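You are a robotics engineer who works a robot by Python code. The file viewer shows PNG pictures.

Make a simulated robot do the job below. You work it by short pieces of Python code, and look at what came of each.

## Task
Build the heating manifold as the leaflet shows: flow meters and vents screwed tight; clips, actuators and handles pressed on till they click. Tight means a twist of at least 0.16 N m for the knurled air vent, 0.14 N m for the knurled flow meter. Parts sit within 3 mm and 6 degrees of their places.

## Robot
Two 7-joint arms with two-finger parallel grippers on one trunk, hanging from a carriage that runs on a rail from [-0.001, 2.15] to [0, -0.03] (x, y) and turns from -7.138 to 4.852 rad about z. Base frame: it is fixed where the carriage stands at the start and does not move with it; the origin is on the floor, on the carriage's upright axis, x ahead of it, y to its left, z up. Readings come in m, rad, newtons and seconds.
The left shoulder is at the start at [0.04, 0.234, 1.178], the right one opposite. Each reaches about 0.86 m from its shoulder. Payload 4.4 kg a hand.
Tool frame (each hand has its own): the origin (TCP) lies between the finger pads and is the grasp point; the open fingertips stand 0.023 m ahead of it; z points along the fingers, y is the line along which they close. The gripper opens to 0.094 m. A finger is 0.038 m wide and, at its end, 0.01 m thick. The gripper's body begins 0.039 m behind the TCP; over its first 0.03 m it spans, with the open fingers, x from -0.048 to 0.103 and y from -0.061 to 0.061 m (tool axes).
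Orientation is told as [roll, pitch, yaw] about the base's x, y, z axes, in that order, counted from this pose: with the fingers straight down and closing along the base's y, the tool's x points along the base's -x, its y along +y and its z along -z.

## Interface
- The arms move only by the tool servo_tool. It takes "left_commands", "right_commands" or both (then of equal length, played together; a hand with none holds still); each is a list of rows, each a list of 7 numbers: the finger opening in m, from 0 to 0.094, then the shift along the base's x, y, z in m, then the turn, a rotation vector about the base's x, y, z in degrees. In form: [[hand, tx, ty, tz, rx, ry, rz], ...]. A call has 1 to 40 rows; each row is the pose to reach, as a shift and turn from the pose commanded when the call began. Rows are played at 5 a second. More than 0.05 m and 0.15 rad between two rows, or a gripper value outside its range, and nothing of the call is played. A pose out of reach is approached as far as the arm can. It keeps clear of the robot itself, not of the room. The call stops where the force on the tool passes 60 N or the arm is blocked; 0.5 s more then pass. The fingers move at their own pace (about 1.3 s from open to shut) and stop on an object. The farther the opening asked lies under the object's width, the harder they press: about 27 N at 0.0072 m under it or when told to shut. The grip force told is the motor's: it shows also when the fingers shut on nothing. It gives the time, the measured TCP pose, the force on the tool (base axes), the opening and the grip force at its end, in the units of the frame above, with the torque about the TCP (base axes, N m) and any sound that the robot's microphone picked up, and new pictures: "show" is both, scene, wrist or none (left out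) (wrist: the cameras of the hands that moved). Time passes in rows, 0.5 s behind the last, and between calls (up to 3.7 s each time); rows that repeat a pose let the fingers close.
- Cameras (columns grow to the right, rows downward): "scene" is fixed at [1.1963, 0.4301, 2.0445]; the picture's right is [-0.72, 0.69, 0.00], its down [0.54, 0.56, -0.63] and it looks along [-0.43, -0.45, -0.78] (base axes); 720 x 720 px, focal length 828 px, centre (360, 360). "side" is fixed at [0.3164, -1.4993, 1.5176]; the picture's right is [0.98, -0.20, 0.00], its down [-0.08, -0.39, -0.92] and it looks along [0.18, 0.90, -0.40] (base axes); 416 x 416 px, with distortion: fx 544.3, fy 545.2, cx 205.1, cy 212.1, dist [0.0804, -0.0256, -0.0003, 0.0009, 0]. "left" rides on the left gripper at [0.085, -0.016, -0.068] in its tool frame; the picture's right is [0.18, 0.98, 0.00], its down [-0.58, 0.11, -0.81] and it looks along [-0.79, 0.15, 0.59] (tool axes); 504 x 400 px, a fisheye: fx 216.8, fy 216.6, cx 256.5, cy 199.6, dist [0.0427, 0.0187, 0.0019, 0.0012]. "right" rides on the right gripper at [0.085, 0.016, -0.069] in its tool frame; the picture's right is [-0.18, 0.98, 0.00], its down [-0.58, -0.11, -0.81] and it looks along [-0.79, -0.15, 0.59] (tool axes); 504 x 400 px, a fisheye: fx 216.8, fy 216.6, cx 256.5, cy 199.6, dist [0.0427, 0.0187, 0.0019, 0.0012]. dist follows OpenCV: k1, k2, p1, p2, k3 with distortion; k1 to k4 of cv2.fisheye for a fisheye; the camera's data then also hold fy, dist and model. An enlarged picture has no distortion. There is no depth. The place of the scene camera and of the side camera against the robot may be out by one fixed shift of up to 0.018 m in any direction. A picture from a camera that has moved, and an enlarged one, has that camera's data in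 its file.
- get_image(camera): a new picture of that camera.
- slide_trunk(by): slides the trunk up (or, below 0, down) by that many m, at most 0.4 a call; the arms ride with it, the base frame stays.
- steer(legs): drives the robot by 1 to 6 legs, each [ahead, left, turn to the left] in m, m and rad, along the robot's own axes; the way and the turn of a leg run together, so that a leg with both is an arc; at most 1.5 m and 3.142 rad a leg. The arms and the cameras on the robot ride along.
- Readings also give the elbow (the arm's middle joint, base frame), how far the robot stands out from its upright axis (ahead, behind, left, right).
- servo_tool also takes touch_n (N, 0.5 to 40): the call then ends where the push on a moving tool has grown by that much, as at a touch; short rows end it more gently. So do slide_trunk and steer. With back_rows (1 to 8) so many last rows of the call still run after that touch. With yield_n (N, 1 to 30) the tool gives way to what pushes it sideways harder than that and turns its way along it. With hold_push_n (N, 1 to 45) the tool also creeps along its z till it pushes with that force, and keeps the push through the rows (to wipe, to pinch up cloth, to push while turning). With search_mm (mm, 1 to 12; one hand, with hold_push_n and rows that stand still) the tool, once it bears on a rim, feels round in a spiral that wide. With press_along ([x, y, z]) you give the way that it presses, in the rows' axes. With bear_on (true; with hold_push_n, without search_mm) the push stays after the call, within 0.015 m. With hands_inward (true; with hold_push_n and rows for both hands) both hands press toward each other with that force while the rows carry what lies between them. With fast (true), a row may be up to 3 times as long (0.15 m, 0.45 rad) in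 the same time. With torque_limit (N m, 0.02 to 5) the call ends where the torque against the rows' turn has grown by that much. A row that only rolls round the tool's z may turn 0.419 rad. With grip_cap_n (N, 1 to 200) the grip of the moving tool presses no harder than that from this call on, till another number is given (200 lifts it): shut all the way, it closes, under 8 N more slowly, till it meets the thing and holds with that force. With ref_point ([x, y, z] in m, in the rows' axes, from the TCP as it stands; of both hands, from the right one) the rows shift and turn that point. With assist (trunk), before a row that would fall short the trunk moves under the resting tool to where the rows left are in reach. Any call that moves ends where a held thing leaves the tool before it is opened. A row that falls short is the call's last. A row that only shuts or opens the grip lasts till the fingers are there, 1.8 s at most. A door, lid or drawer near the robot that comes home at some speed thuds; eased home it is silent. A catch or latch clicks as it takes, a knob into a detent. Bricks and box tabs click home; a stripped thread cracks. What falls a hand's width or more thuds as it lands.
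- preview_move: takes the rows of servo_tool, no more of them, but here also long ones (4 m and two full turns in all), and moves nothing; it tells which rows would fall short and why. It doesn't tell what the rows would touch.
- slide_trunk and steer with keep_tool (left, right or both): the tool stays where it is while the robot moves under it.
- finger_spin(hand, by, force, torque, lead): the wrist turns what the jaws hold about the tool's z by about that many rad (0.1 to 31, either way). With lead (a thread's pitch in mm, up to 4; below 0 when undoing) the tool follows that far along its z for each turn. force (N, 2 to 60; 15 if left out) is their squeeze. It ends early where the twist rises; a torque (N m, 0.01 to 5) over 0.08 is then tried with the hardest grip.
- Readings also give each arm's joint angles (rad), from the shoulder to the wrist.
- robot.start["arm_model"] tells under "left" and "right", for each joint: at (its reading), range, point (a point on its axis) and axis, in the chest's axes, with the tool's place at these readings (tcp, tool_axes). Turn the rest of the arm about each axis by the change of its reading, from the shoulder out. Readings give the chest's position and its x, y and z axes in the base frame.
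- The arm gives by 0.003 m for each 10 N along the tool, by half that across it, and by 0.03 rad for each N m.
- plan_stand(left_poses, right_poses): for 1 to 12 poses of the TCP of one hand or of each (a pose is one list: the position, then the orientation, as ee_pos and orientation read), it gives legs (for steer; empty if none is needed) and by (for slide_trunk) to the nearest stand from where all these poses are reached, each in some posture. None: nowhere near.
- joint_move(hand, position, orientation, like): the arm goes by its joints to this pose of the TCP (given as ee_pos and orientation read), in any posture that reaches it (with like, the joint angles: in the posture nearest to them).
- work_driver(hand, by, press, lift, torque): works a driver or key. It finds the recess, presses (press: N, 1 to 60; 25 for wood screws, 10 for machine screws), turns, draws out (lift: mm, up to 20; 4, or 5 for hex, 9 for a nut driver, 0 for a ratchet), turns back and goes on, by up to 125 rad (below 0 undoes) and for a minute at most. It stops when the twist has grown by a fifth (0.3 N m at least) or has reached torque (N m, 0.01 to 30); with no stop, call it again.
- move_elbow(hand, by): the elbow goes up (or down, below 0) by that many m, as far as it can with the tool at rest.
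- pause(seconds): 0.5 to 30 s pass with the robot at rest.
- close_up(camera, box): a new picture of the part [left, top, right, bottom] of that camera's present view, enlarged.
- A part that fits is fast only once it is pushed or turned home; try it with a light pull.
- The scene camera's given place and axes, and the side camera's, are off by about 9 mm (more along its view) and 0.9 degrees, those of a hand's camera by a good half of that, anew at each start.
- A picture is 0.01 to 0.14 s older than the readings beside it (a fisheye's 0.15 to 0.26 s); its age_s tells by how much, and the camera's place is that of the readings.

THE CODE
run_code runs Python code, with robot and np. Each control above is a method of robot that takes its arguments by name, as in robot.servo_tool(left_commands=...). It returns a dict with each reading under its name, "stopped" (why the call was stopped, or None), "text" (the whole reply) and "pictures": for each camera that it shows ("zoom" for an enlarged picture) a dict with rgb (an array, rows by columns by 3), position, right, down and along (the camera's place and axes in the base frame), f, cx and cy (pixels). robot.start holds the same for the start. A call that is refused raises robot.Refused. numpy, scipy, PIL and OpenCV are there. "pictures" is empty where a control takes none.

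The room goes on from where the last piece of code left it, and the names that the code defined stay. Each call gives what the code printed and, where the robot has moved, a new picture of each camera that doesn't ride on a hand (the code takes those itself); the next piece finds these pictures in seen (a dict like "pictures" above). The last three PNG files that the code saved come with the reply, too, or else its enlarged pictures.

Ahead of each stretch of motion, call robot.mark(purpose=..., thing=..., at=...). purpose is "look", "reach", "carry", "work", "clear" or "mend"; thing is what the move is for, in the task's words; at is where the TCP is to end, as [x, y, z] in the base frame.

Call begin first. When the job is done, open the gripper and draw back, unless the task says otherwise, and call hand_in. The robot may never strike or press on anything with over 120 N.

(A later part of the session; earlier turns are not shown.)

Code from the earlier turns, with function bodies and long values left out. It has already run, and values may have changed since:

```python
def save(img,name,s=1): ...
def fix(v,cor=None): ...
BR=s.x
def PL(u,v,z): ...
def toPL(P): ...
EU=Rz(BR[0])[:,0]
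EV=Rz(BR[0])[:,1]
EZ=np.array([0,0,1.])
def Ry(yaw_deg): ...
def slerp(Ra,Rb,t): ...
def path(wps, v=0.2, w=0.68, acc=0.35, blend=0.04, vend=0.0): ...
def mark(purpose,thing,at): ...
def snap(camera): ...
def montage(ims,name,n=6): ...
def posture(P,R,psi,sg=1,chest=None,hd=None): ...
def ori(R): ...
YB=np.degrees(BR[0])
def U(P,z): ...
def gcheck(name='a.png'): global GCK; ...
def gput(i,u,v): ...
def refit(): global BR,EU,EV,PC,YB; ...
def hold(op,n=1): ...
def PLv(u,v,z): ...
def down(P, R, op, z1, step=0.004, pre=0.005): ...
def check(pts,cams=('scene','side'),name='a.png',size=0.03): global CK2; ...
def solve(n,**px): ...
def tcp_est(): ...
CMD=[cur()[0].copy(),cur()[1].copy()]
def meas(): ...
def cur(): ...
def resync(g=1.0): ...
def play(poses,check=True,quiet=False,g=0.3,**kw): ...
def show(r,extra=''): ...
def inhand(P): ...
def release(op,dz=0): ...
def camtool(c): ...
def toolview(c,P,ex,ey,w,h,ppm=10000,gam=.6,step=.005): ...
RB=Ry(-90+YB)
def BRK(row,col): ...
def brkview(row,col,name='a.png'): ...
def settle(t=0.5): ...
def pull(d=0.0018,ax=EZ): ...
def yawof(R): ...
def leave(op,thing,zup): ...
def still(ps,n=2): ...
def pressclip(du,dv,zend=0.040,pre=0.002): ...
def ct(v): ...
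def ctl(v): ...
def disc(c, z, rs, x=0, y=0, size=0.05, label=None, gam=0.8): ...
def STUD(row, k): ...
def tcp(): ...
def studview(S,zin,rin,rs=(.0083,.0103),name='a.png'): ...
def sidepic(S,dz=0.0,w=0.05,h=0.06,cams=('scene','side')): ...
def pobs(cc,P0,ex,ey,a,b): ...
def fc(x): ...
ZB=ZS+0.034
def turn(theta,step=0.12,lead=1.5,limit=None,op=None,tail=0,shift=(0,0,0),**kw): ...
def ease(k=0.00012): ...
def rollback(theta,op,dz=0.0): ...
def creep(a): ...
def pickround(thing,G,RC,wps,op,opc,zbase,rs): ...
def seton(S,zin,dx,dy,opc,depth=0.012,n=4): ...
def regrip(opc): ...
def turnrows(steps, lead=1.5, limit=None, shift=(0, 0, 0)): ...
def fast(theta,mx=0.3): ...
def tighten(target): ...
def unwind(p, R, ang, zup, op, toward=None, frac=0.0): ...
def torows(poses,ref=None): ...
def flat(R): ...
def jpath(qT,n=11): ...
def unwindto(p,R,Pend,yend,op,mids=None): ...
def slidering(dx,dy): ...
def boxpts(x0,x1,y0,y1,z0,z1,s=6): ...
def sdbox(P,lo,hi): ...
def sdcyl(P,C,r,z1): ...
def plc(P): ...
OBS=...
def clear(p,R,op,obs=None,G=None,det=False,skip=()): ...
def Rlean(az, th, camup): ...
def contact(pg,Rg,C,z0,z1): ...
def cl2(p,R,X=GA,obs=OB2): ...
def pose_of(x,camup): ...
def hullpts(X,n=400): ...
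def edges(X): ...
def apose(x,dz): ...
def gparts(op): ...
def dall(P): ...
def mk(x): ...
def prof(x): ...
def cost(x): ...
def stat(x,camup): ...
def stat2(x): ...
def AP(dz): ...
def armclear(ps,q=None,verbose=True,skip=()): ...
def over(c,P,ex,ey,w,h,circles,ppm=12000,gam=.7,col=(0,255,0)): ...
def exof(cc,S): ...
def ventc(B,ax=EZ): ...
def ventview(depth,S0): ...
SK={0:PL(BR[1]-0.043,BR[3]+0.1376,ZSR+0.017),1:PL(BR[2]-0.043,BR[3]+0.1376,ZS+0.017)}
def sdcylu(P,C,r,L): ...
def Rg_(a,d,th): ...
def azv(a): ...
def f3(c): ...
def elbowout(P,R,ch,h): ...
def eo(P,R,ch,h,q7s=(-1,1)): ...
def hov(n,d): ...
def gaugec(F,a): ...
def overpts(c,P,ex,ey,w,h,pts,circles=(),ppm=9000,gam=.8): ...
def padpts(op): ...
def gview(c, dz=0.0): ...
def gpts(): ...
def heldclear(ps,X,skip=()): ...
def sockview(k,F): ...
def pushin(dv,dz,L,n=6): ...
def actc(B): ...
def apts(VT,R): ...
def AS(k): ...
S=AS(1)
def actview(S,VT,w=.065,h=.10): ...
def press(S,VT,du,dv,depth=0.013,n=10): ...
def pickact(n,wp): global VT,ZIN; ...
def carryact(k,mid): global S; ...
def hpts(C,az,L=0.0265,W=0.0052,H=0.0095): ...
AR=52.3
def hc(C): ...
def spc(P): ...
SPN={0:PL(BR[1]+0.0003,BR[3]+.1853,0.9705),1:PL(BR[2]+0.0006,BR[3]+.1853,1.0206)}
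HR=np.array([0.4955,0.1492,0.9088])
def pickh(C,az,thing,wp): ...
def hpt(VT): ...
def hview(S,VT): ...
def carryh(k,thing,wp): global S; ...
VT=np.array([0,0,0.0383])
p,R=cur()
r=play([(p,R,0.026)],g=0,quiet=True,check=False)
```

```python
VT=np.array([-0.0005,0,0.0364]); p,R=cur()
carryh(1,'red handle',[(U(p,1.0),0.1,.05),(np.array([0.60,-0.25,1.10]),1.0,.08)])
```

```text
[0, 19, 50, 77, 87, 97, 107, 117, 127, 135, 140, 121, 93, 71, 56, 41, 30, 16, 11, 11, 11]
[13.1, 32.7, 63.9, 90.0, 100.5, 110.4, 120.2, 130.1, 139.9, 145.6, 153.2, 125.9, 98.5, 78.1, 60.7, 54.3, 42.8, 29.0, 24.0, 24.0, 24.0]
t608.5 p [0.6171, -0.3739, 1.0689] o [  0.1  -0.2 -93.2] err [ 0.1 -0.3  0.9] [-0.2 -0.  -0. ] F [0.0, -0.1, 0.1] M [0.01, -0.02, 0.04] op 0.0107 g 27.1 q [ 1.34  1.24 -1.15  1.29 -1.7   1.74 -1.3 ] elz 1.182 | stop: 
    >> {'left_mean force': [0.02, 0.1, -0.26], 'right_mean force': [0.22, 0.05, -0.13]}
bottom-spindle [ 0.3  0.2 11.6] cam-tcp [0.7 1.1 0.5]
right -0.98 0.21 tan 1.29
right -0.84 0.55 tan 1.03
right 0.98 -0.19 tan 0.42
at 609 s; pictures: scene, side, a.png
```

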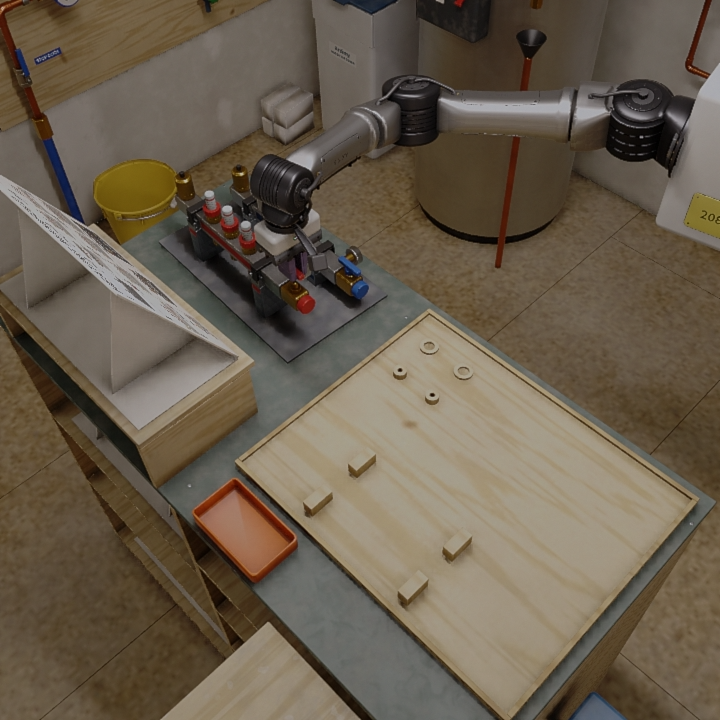

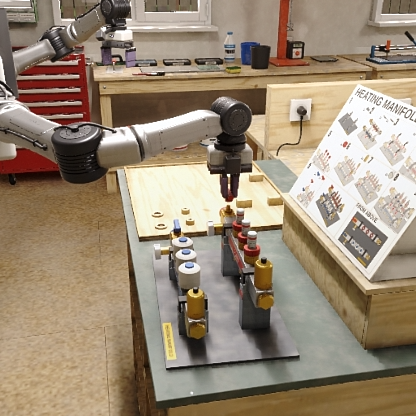

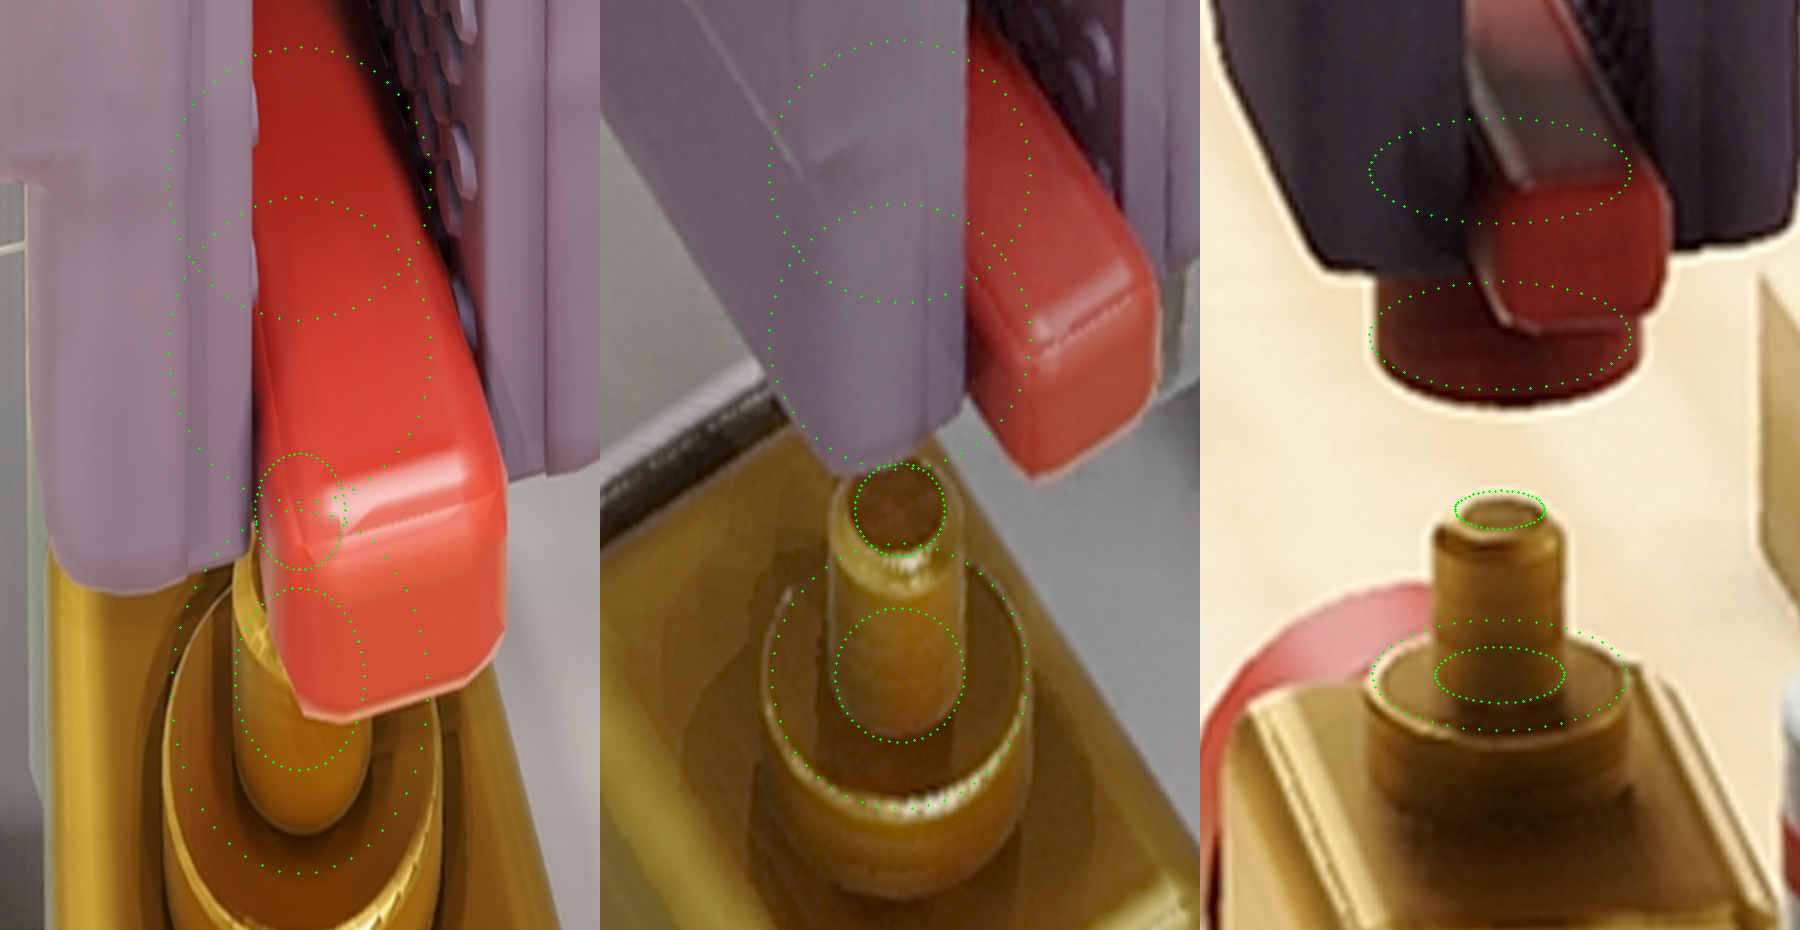

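```python
c,p=tcp(); sc=snap('scene'); sd=snap('side'); B=p+cur()[1]@VT
Cr=U(S,B[2]+0.0212); Cb=SPN[0]+EZ*(-0.011+0.0212); ims=[]
for cc in(sc,sd):
    for C_,S_ in((Cr,SPN[1]),(Cb,SPN[0])):
        ims.append(overpts(cc,C_-EZ*.012,exof(cc,S_),EZ,.06,.07,hpts(C_,90+YB,L=.026,W=.0058,H=.008),[(S_-EZ*.011,.0085)],ppm=12000,gam=.7))
montage(ims,'a.png',2)
```

```text
at 609 s; pictures: a.png
```

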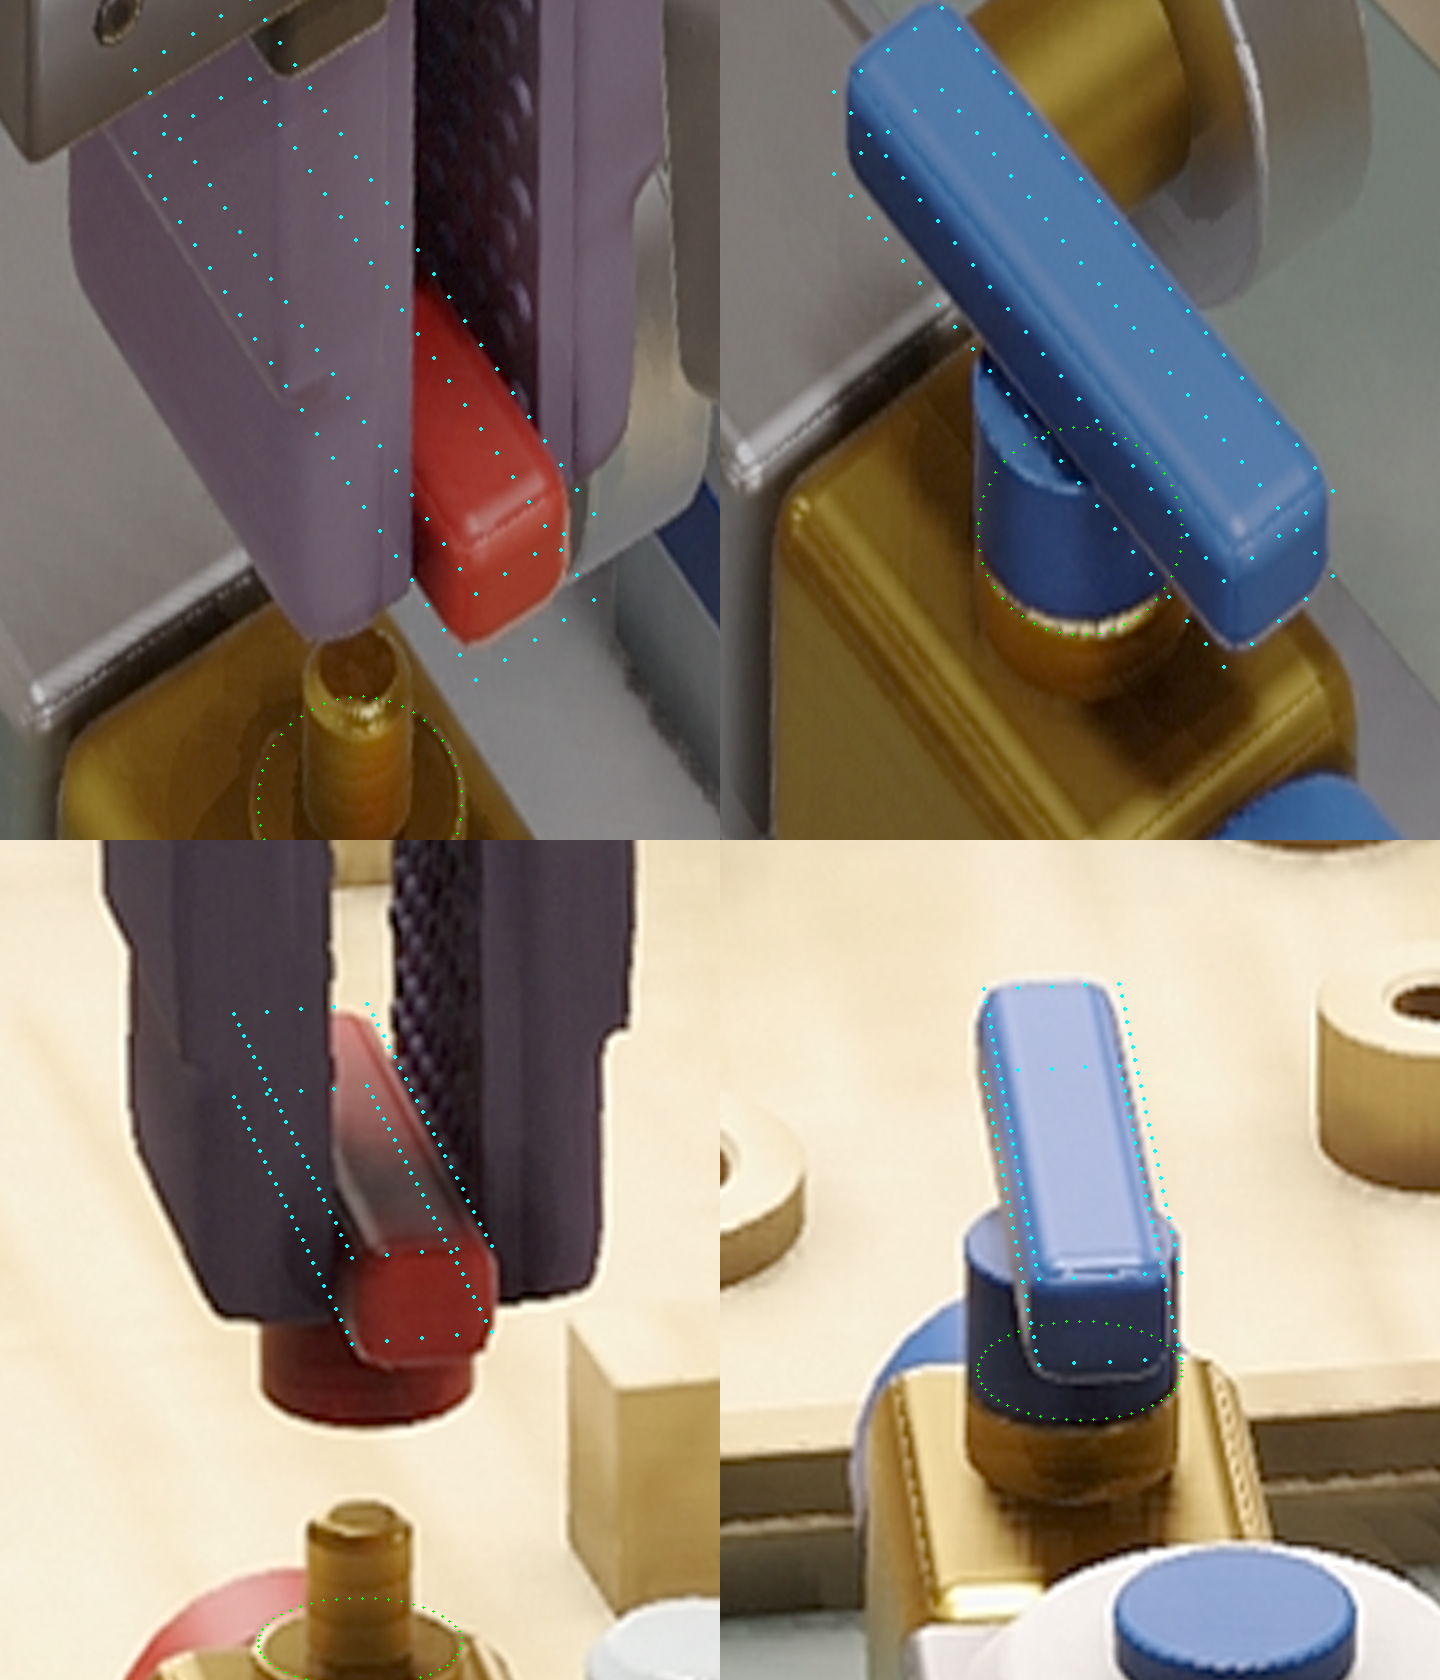

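```python
mark('work','red handle',cur()[0]-EZ*0.0225+EV*0.0018)
r=press(S,VT,-0.35,1.8,depth=0.017,n=9)
if r.get('heard')=='snap' and r['stopped']: f=pull()
hview(S,VT)
```

```text
t610.8 p [0.6179, -0.3721, 1.0455] o [ -0.1   0.1 -93.2] err [ 1.1 -0.2  0. ] [ 0.2  0.1 -0. ] F [0.1, -0.2, 1.2] M [0.01, 0.02, 0.01] op 0.0107 g 26.9 q [ 1.29  1.25 -1.15  1.3  -1.7   1.69 -1.3 ] elz 1.1736 | stop: stopped in row 8 (right hand): the force on the tool changed by as much as was asked; the commanded pose now l
    >> {'heard': 'snap'}
bottom below top 11.5 snap
pull: F [0.63, -0.56, -2.1] moved 0.0 mm None None
bottom-spindle [  0.3   1.4 -10.4] cam-tcp [ 0.6 -0.6 -0.2]
right -0.98 0.21 tan 1.05
right -0.84 0.55 tan 1.03
right 0.98 -0.19 tan 0.42
at 612 s; pictures: scene, side, a.png
```

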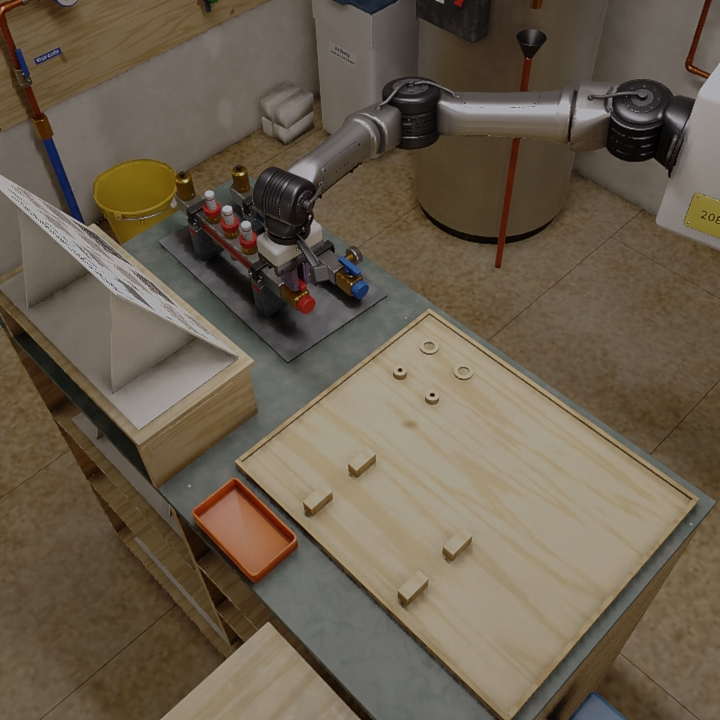

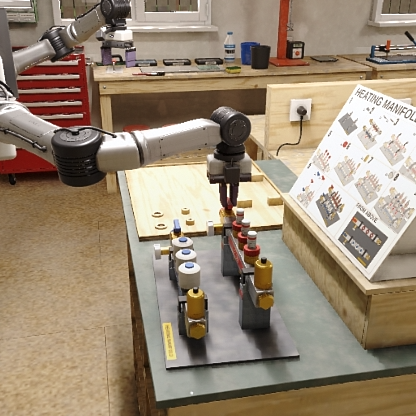

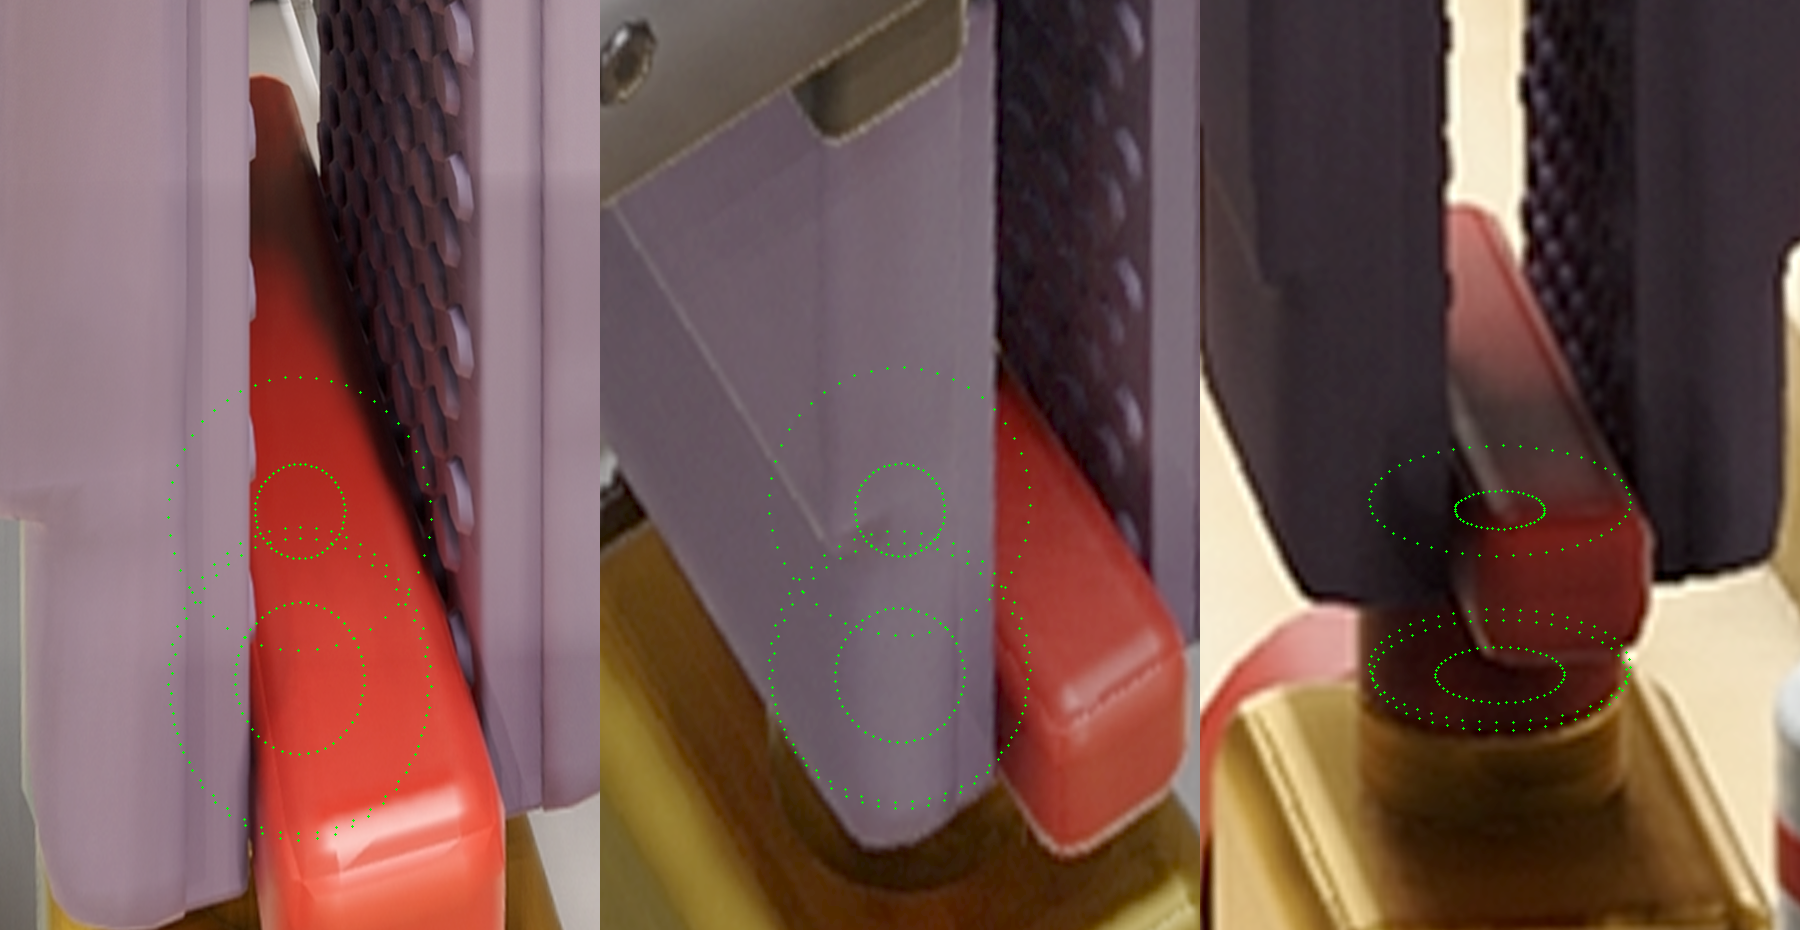

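```python
p,R=cur(); E=np.array([0.46,-0.17,1.16]); mark('clear','red handle',E); r=play([(p,R,0.026)],g=0,quiet=True,check=False)
ps=path([(U(p,1.10),R,0.03,.03),(E,Ry(-75),0.094)]); print([float(clear(*a)[0]) for a in ps])
r=play(still(ps,1))
sc=snap('scene'); sd=snap('side')
def big(cam,box,s):
    x0,y0,x1,y1=box; W=720 if cam=='scene' else 416; t=int(np.ceil(W/6)); rows=[]
    for y in range(y0,y1,t):
        rows.append(np.concatenate([robot.close_up(camera=cam,box=[x,y,x+t,y+t])['pictures']['zoom']['rgb'] for x in range(x0,x1,t)],1))
    return np.concatenate(rows,0)
a=big('scene',[155,140,395,380],1); a=(255*(a/255.)**.7).astype(np.uint8); save(a,'a.png')
b=big('side',[145,195,285,375],1); save(b,'b.png',1.3)
```

```text
[12.7, 29.5, 55.0, 68.3, 87.9, 108.8, 132.9, 161.4, 186.8, 206.0, 217.9, 221.7]
t615.1 p [0.4589, -0.169, 1.161] o [  0.2  -0.1 -75.1] err [-1.1  1.   1. ] [-0.1 -0.2 -0.1] F [0.1, -0.4, 0.4] M [0.0, 0.01, 0.02] op 0.0925 g 0.0 q [ 1.42  1.27 -1.01  2.12 -1.39  1.94 -0.76] elz 1.1996 | stop:
at 615 s; pictures: scene, side, a.png, b.png
```

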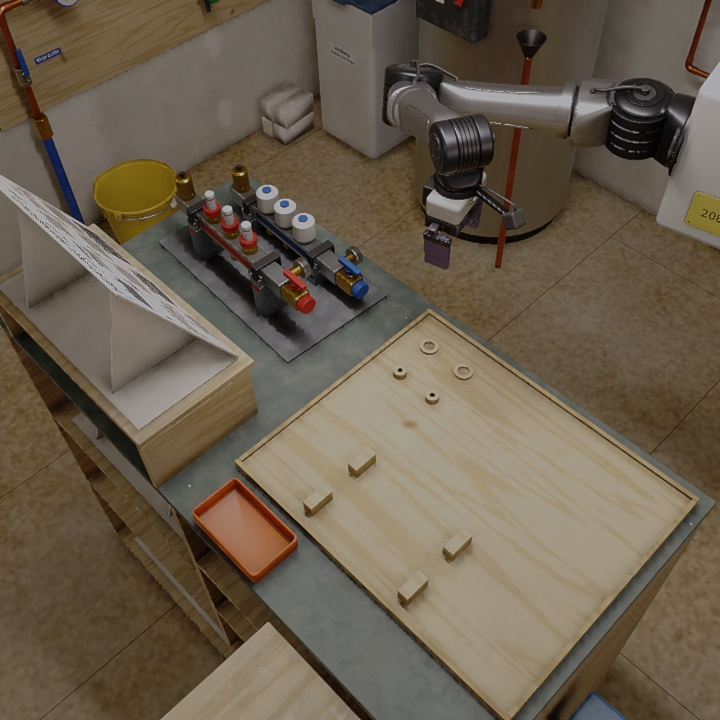

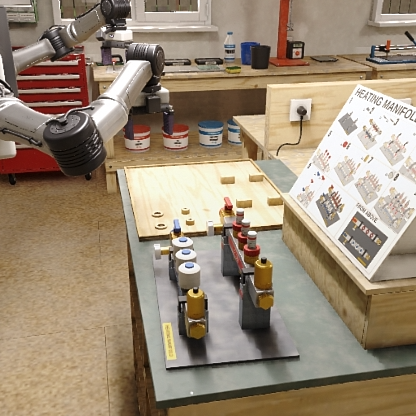

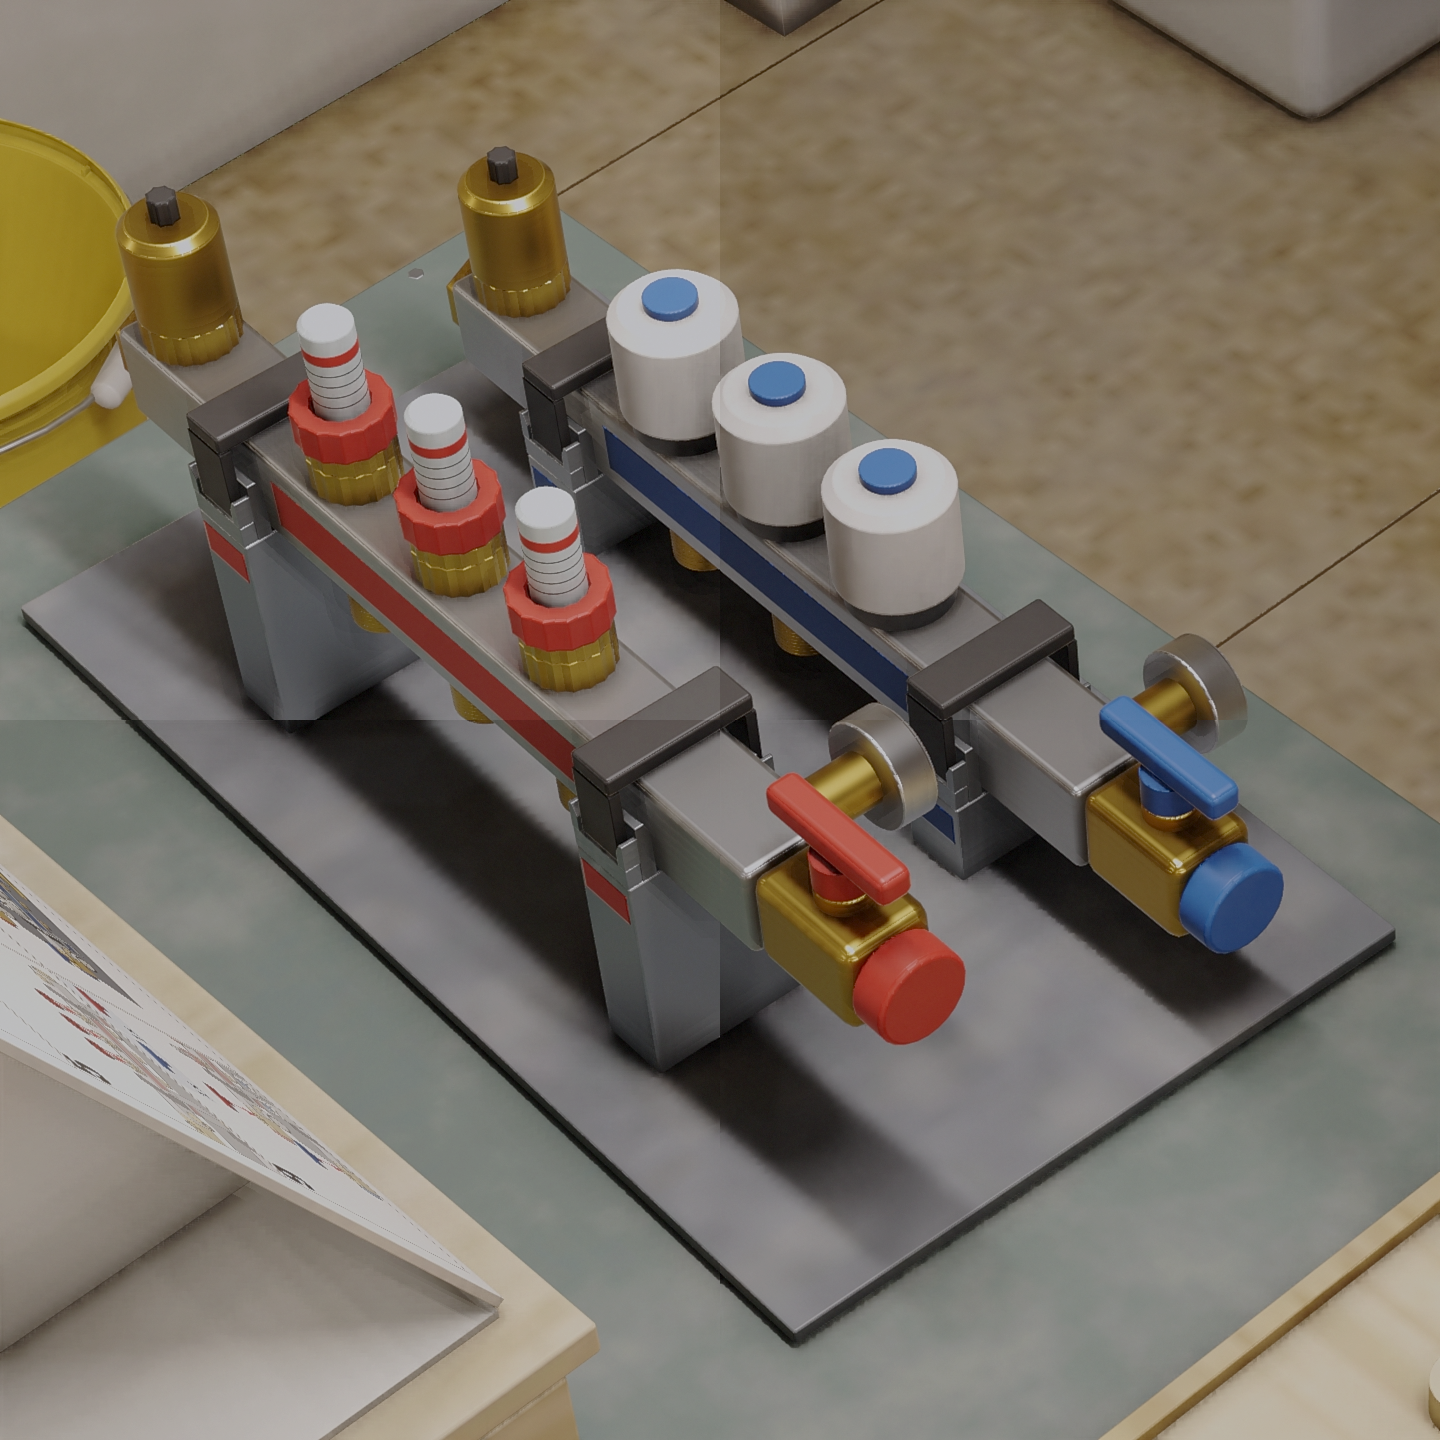

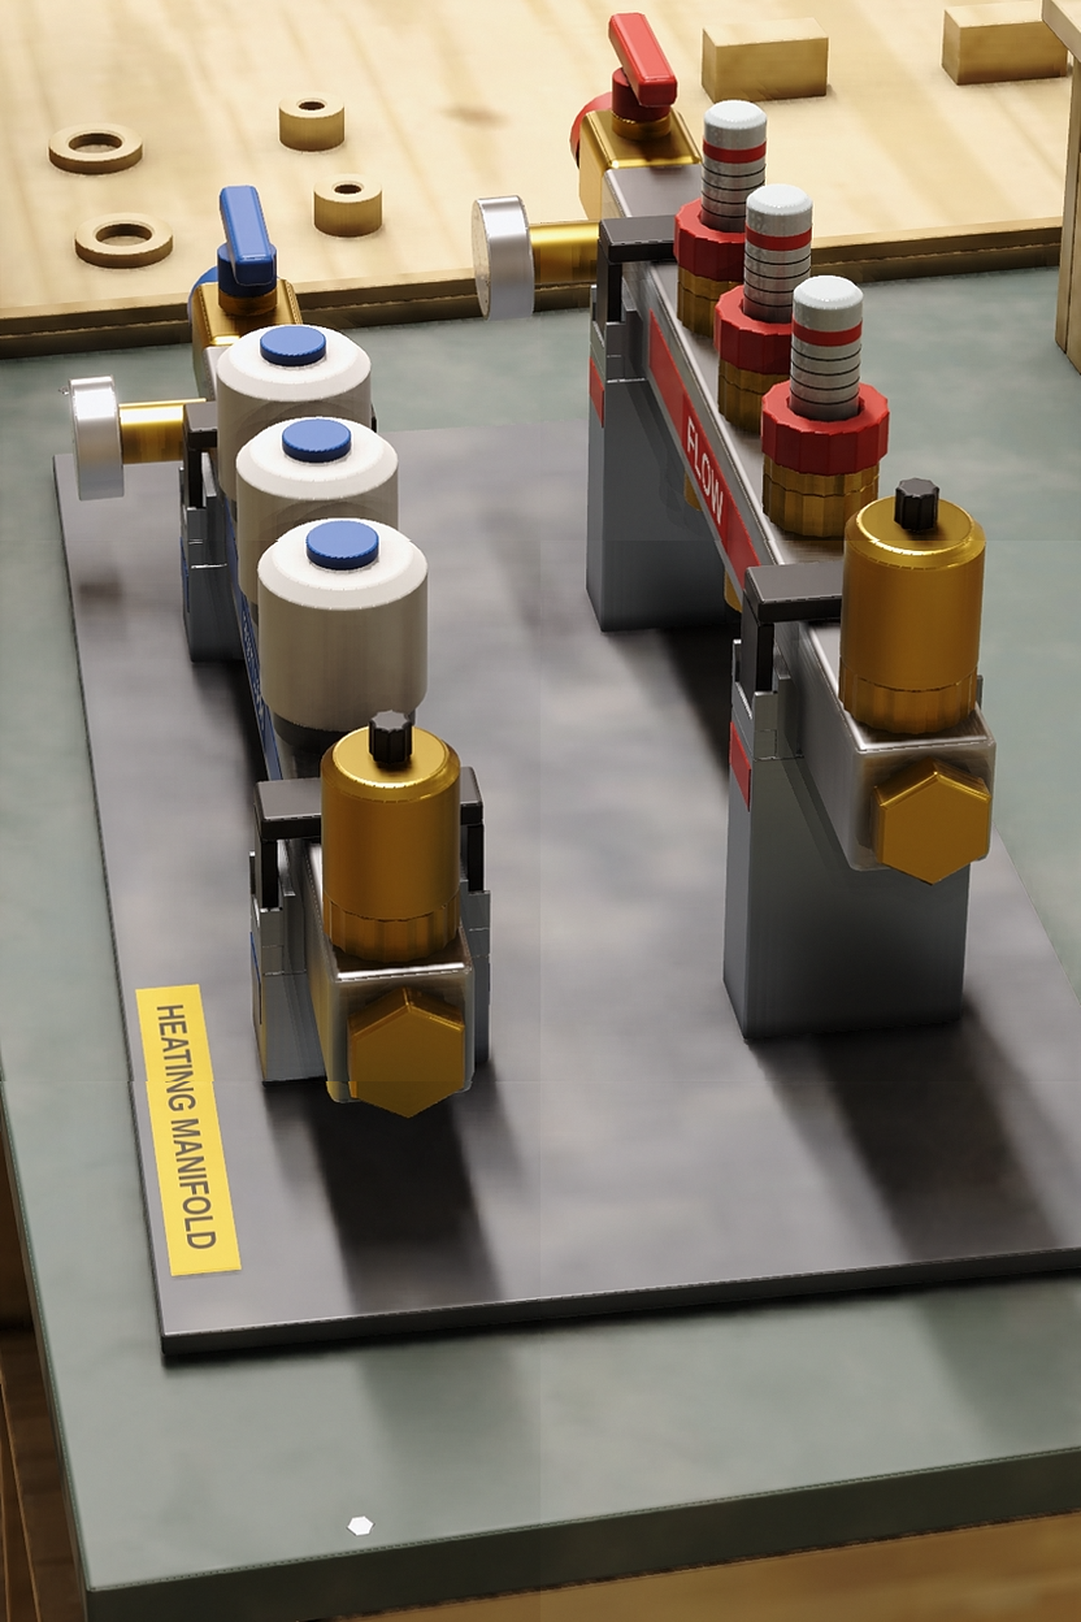

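```python
ims=[over(cc,SK[k]-EU*.003,EU,e2,.045,.05,gaugec(SK[k]-EU*0.0128,EU)[:2],ppm=10000,gam=.8) for k in(0,1) for cc,e2 in((sd,EZ),(sc,EV))]
montage(ims,'a.png',4)
pts={'a%d'%k:(U(AS(k),0.9528+0.0523),[.0087]) for k in(1,2,3)}
pts.update({'r%d'%k:(U(STUD(1,k),ZB+0.029),[.0093,.0156]) for k in(1,2,3)})
check(pts,name='b.png',size=0.033)
def clippts(row,s):
    C=PL(BR[1+row],BR[3]+s,(ZB if row else 0.9528)+0.007); return C,np.array([C+EU*a+EV*b for a in np.linspace(-.027,.027,19) for b in(-.009,.009)])
ims=[]
for cc in(sc,sd):
    for row in(0,1):
        for s in(-.1,.1):
            C,P_=clippts(row,s); ims.append(overpts(cc,C-EZ*.005,EU,EV if cc is sc else EZ,.07,.05,P_,ppm=6500,gam=.6))
montage(ims,'c.png',4)
```

```text
at 615 s; pictures: a.png, b.png, c.png
```

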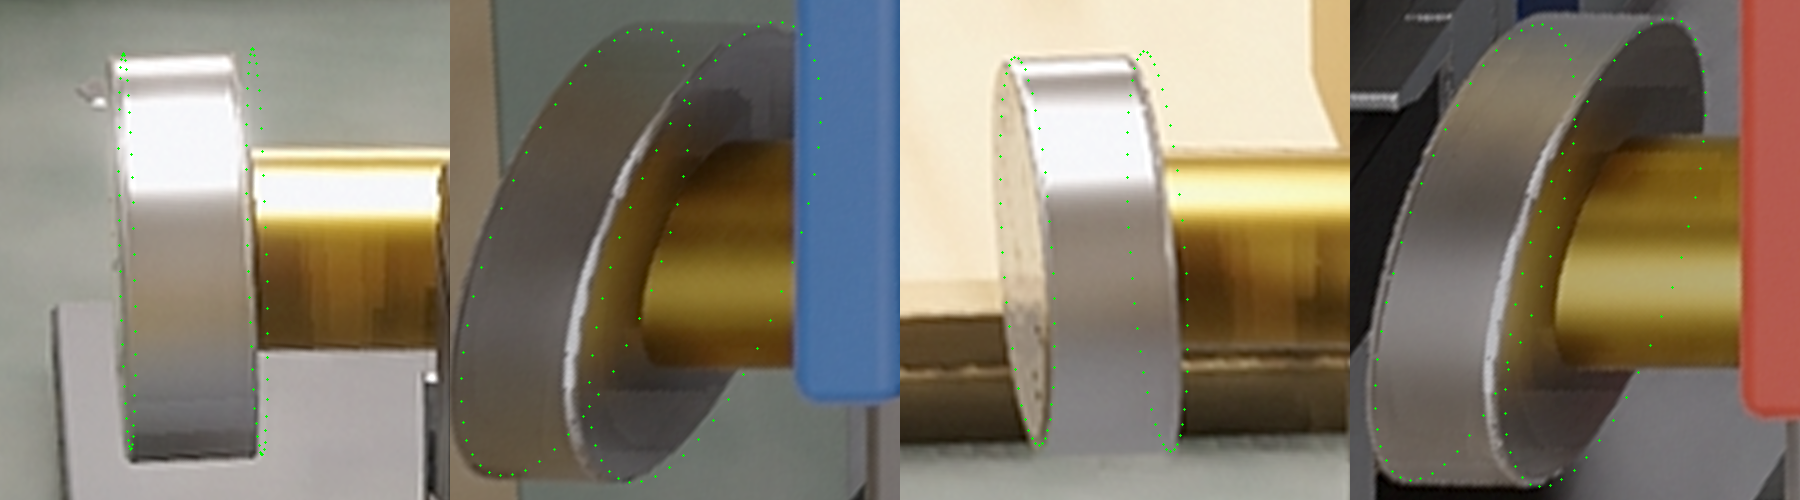

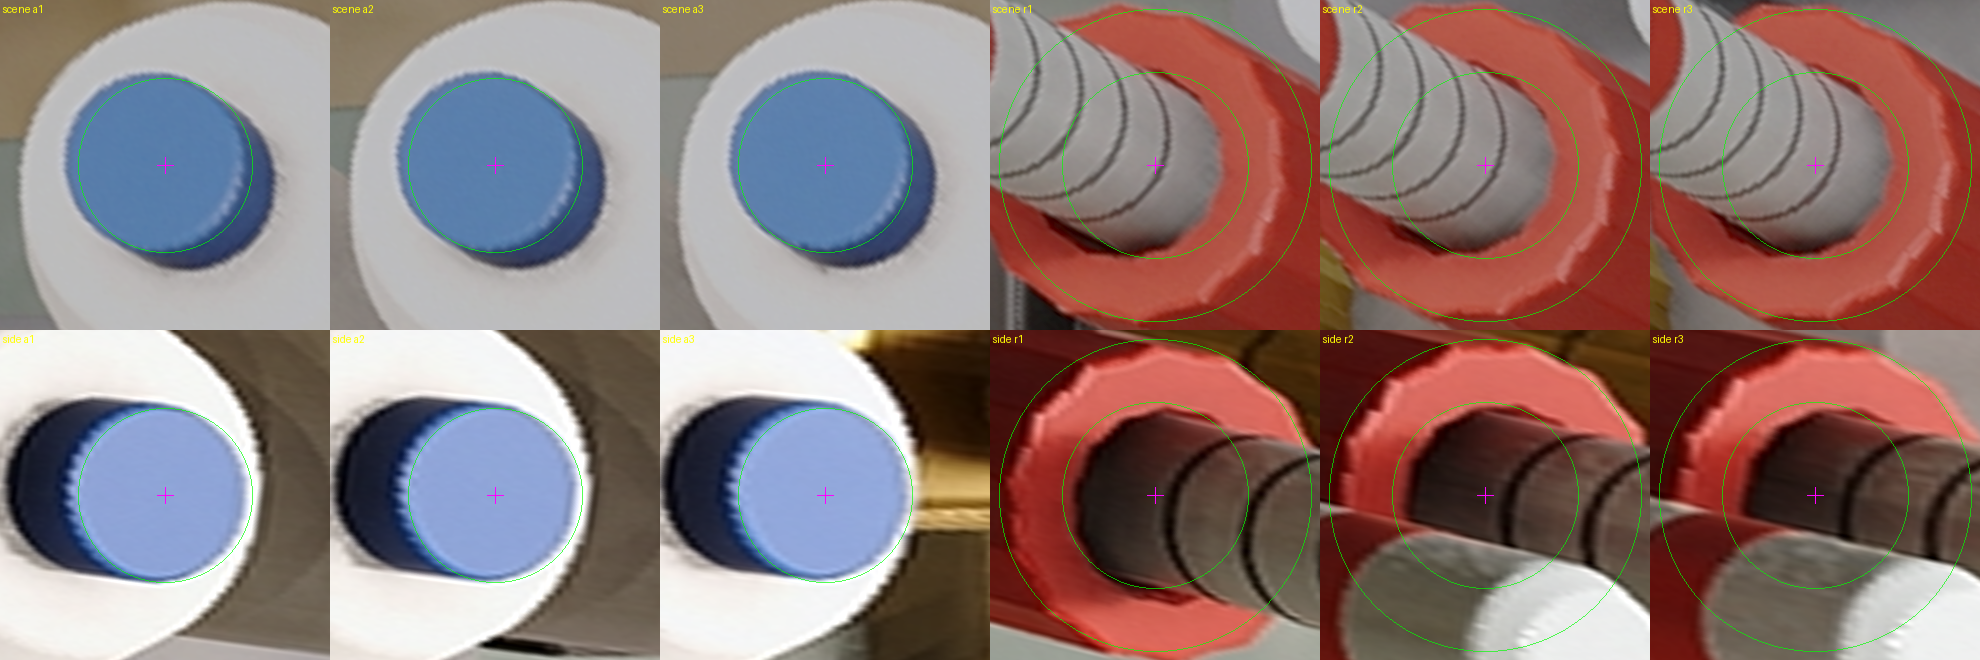

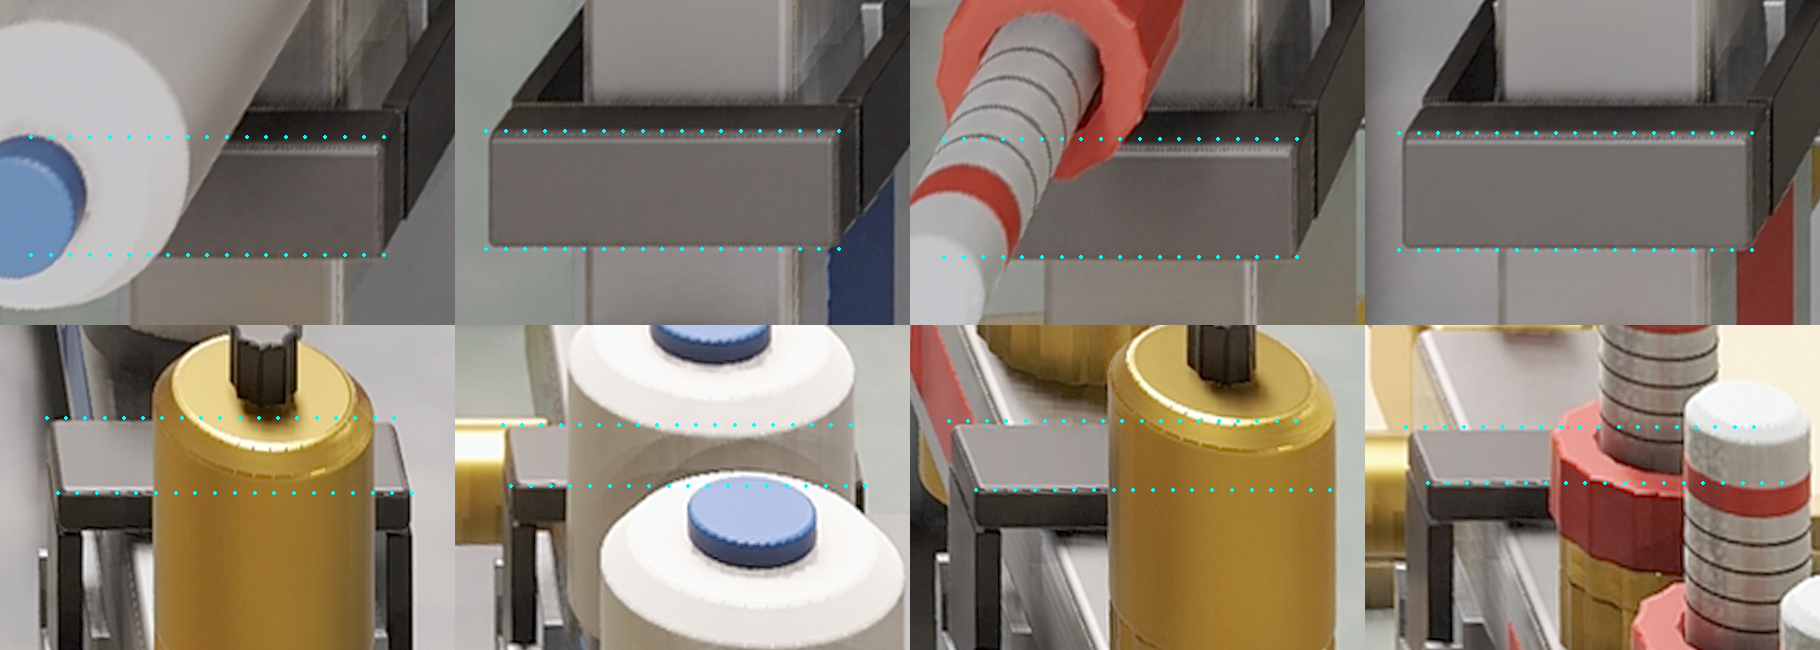

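Request:
hand_in()

```text
Handed in.
```

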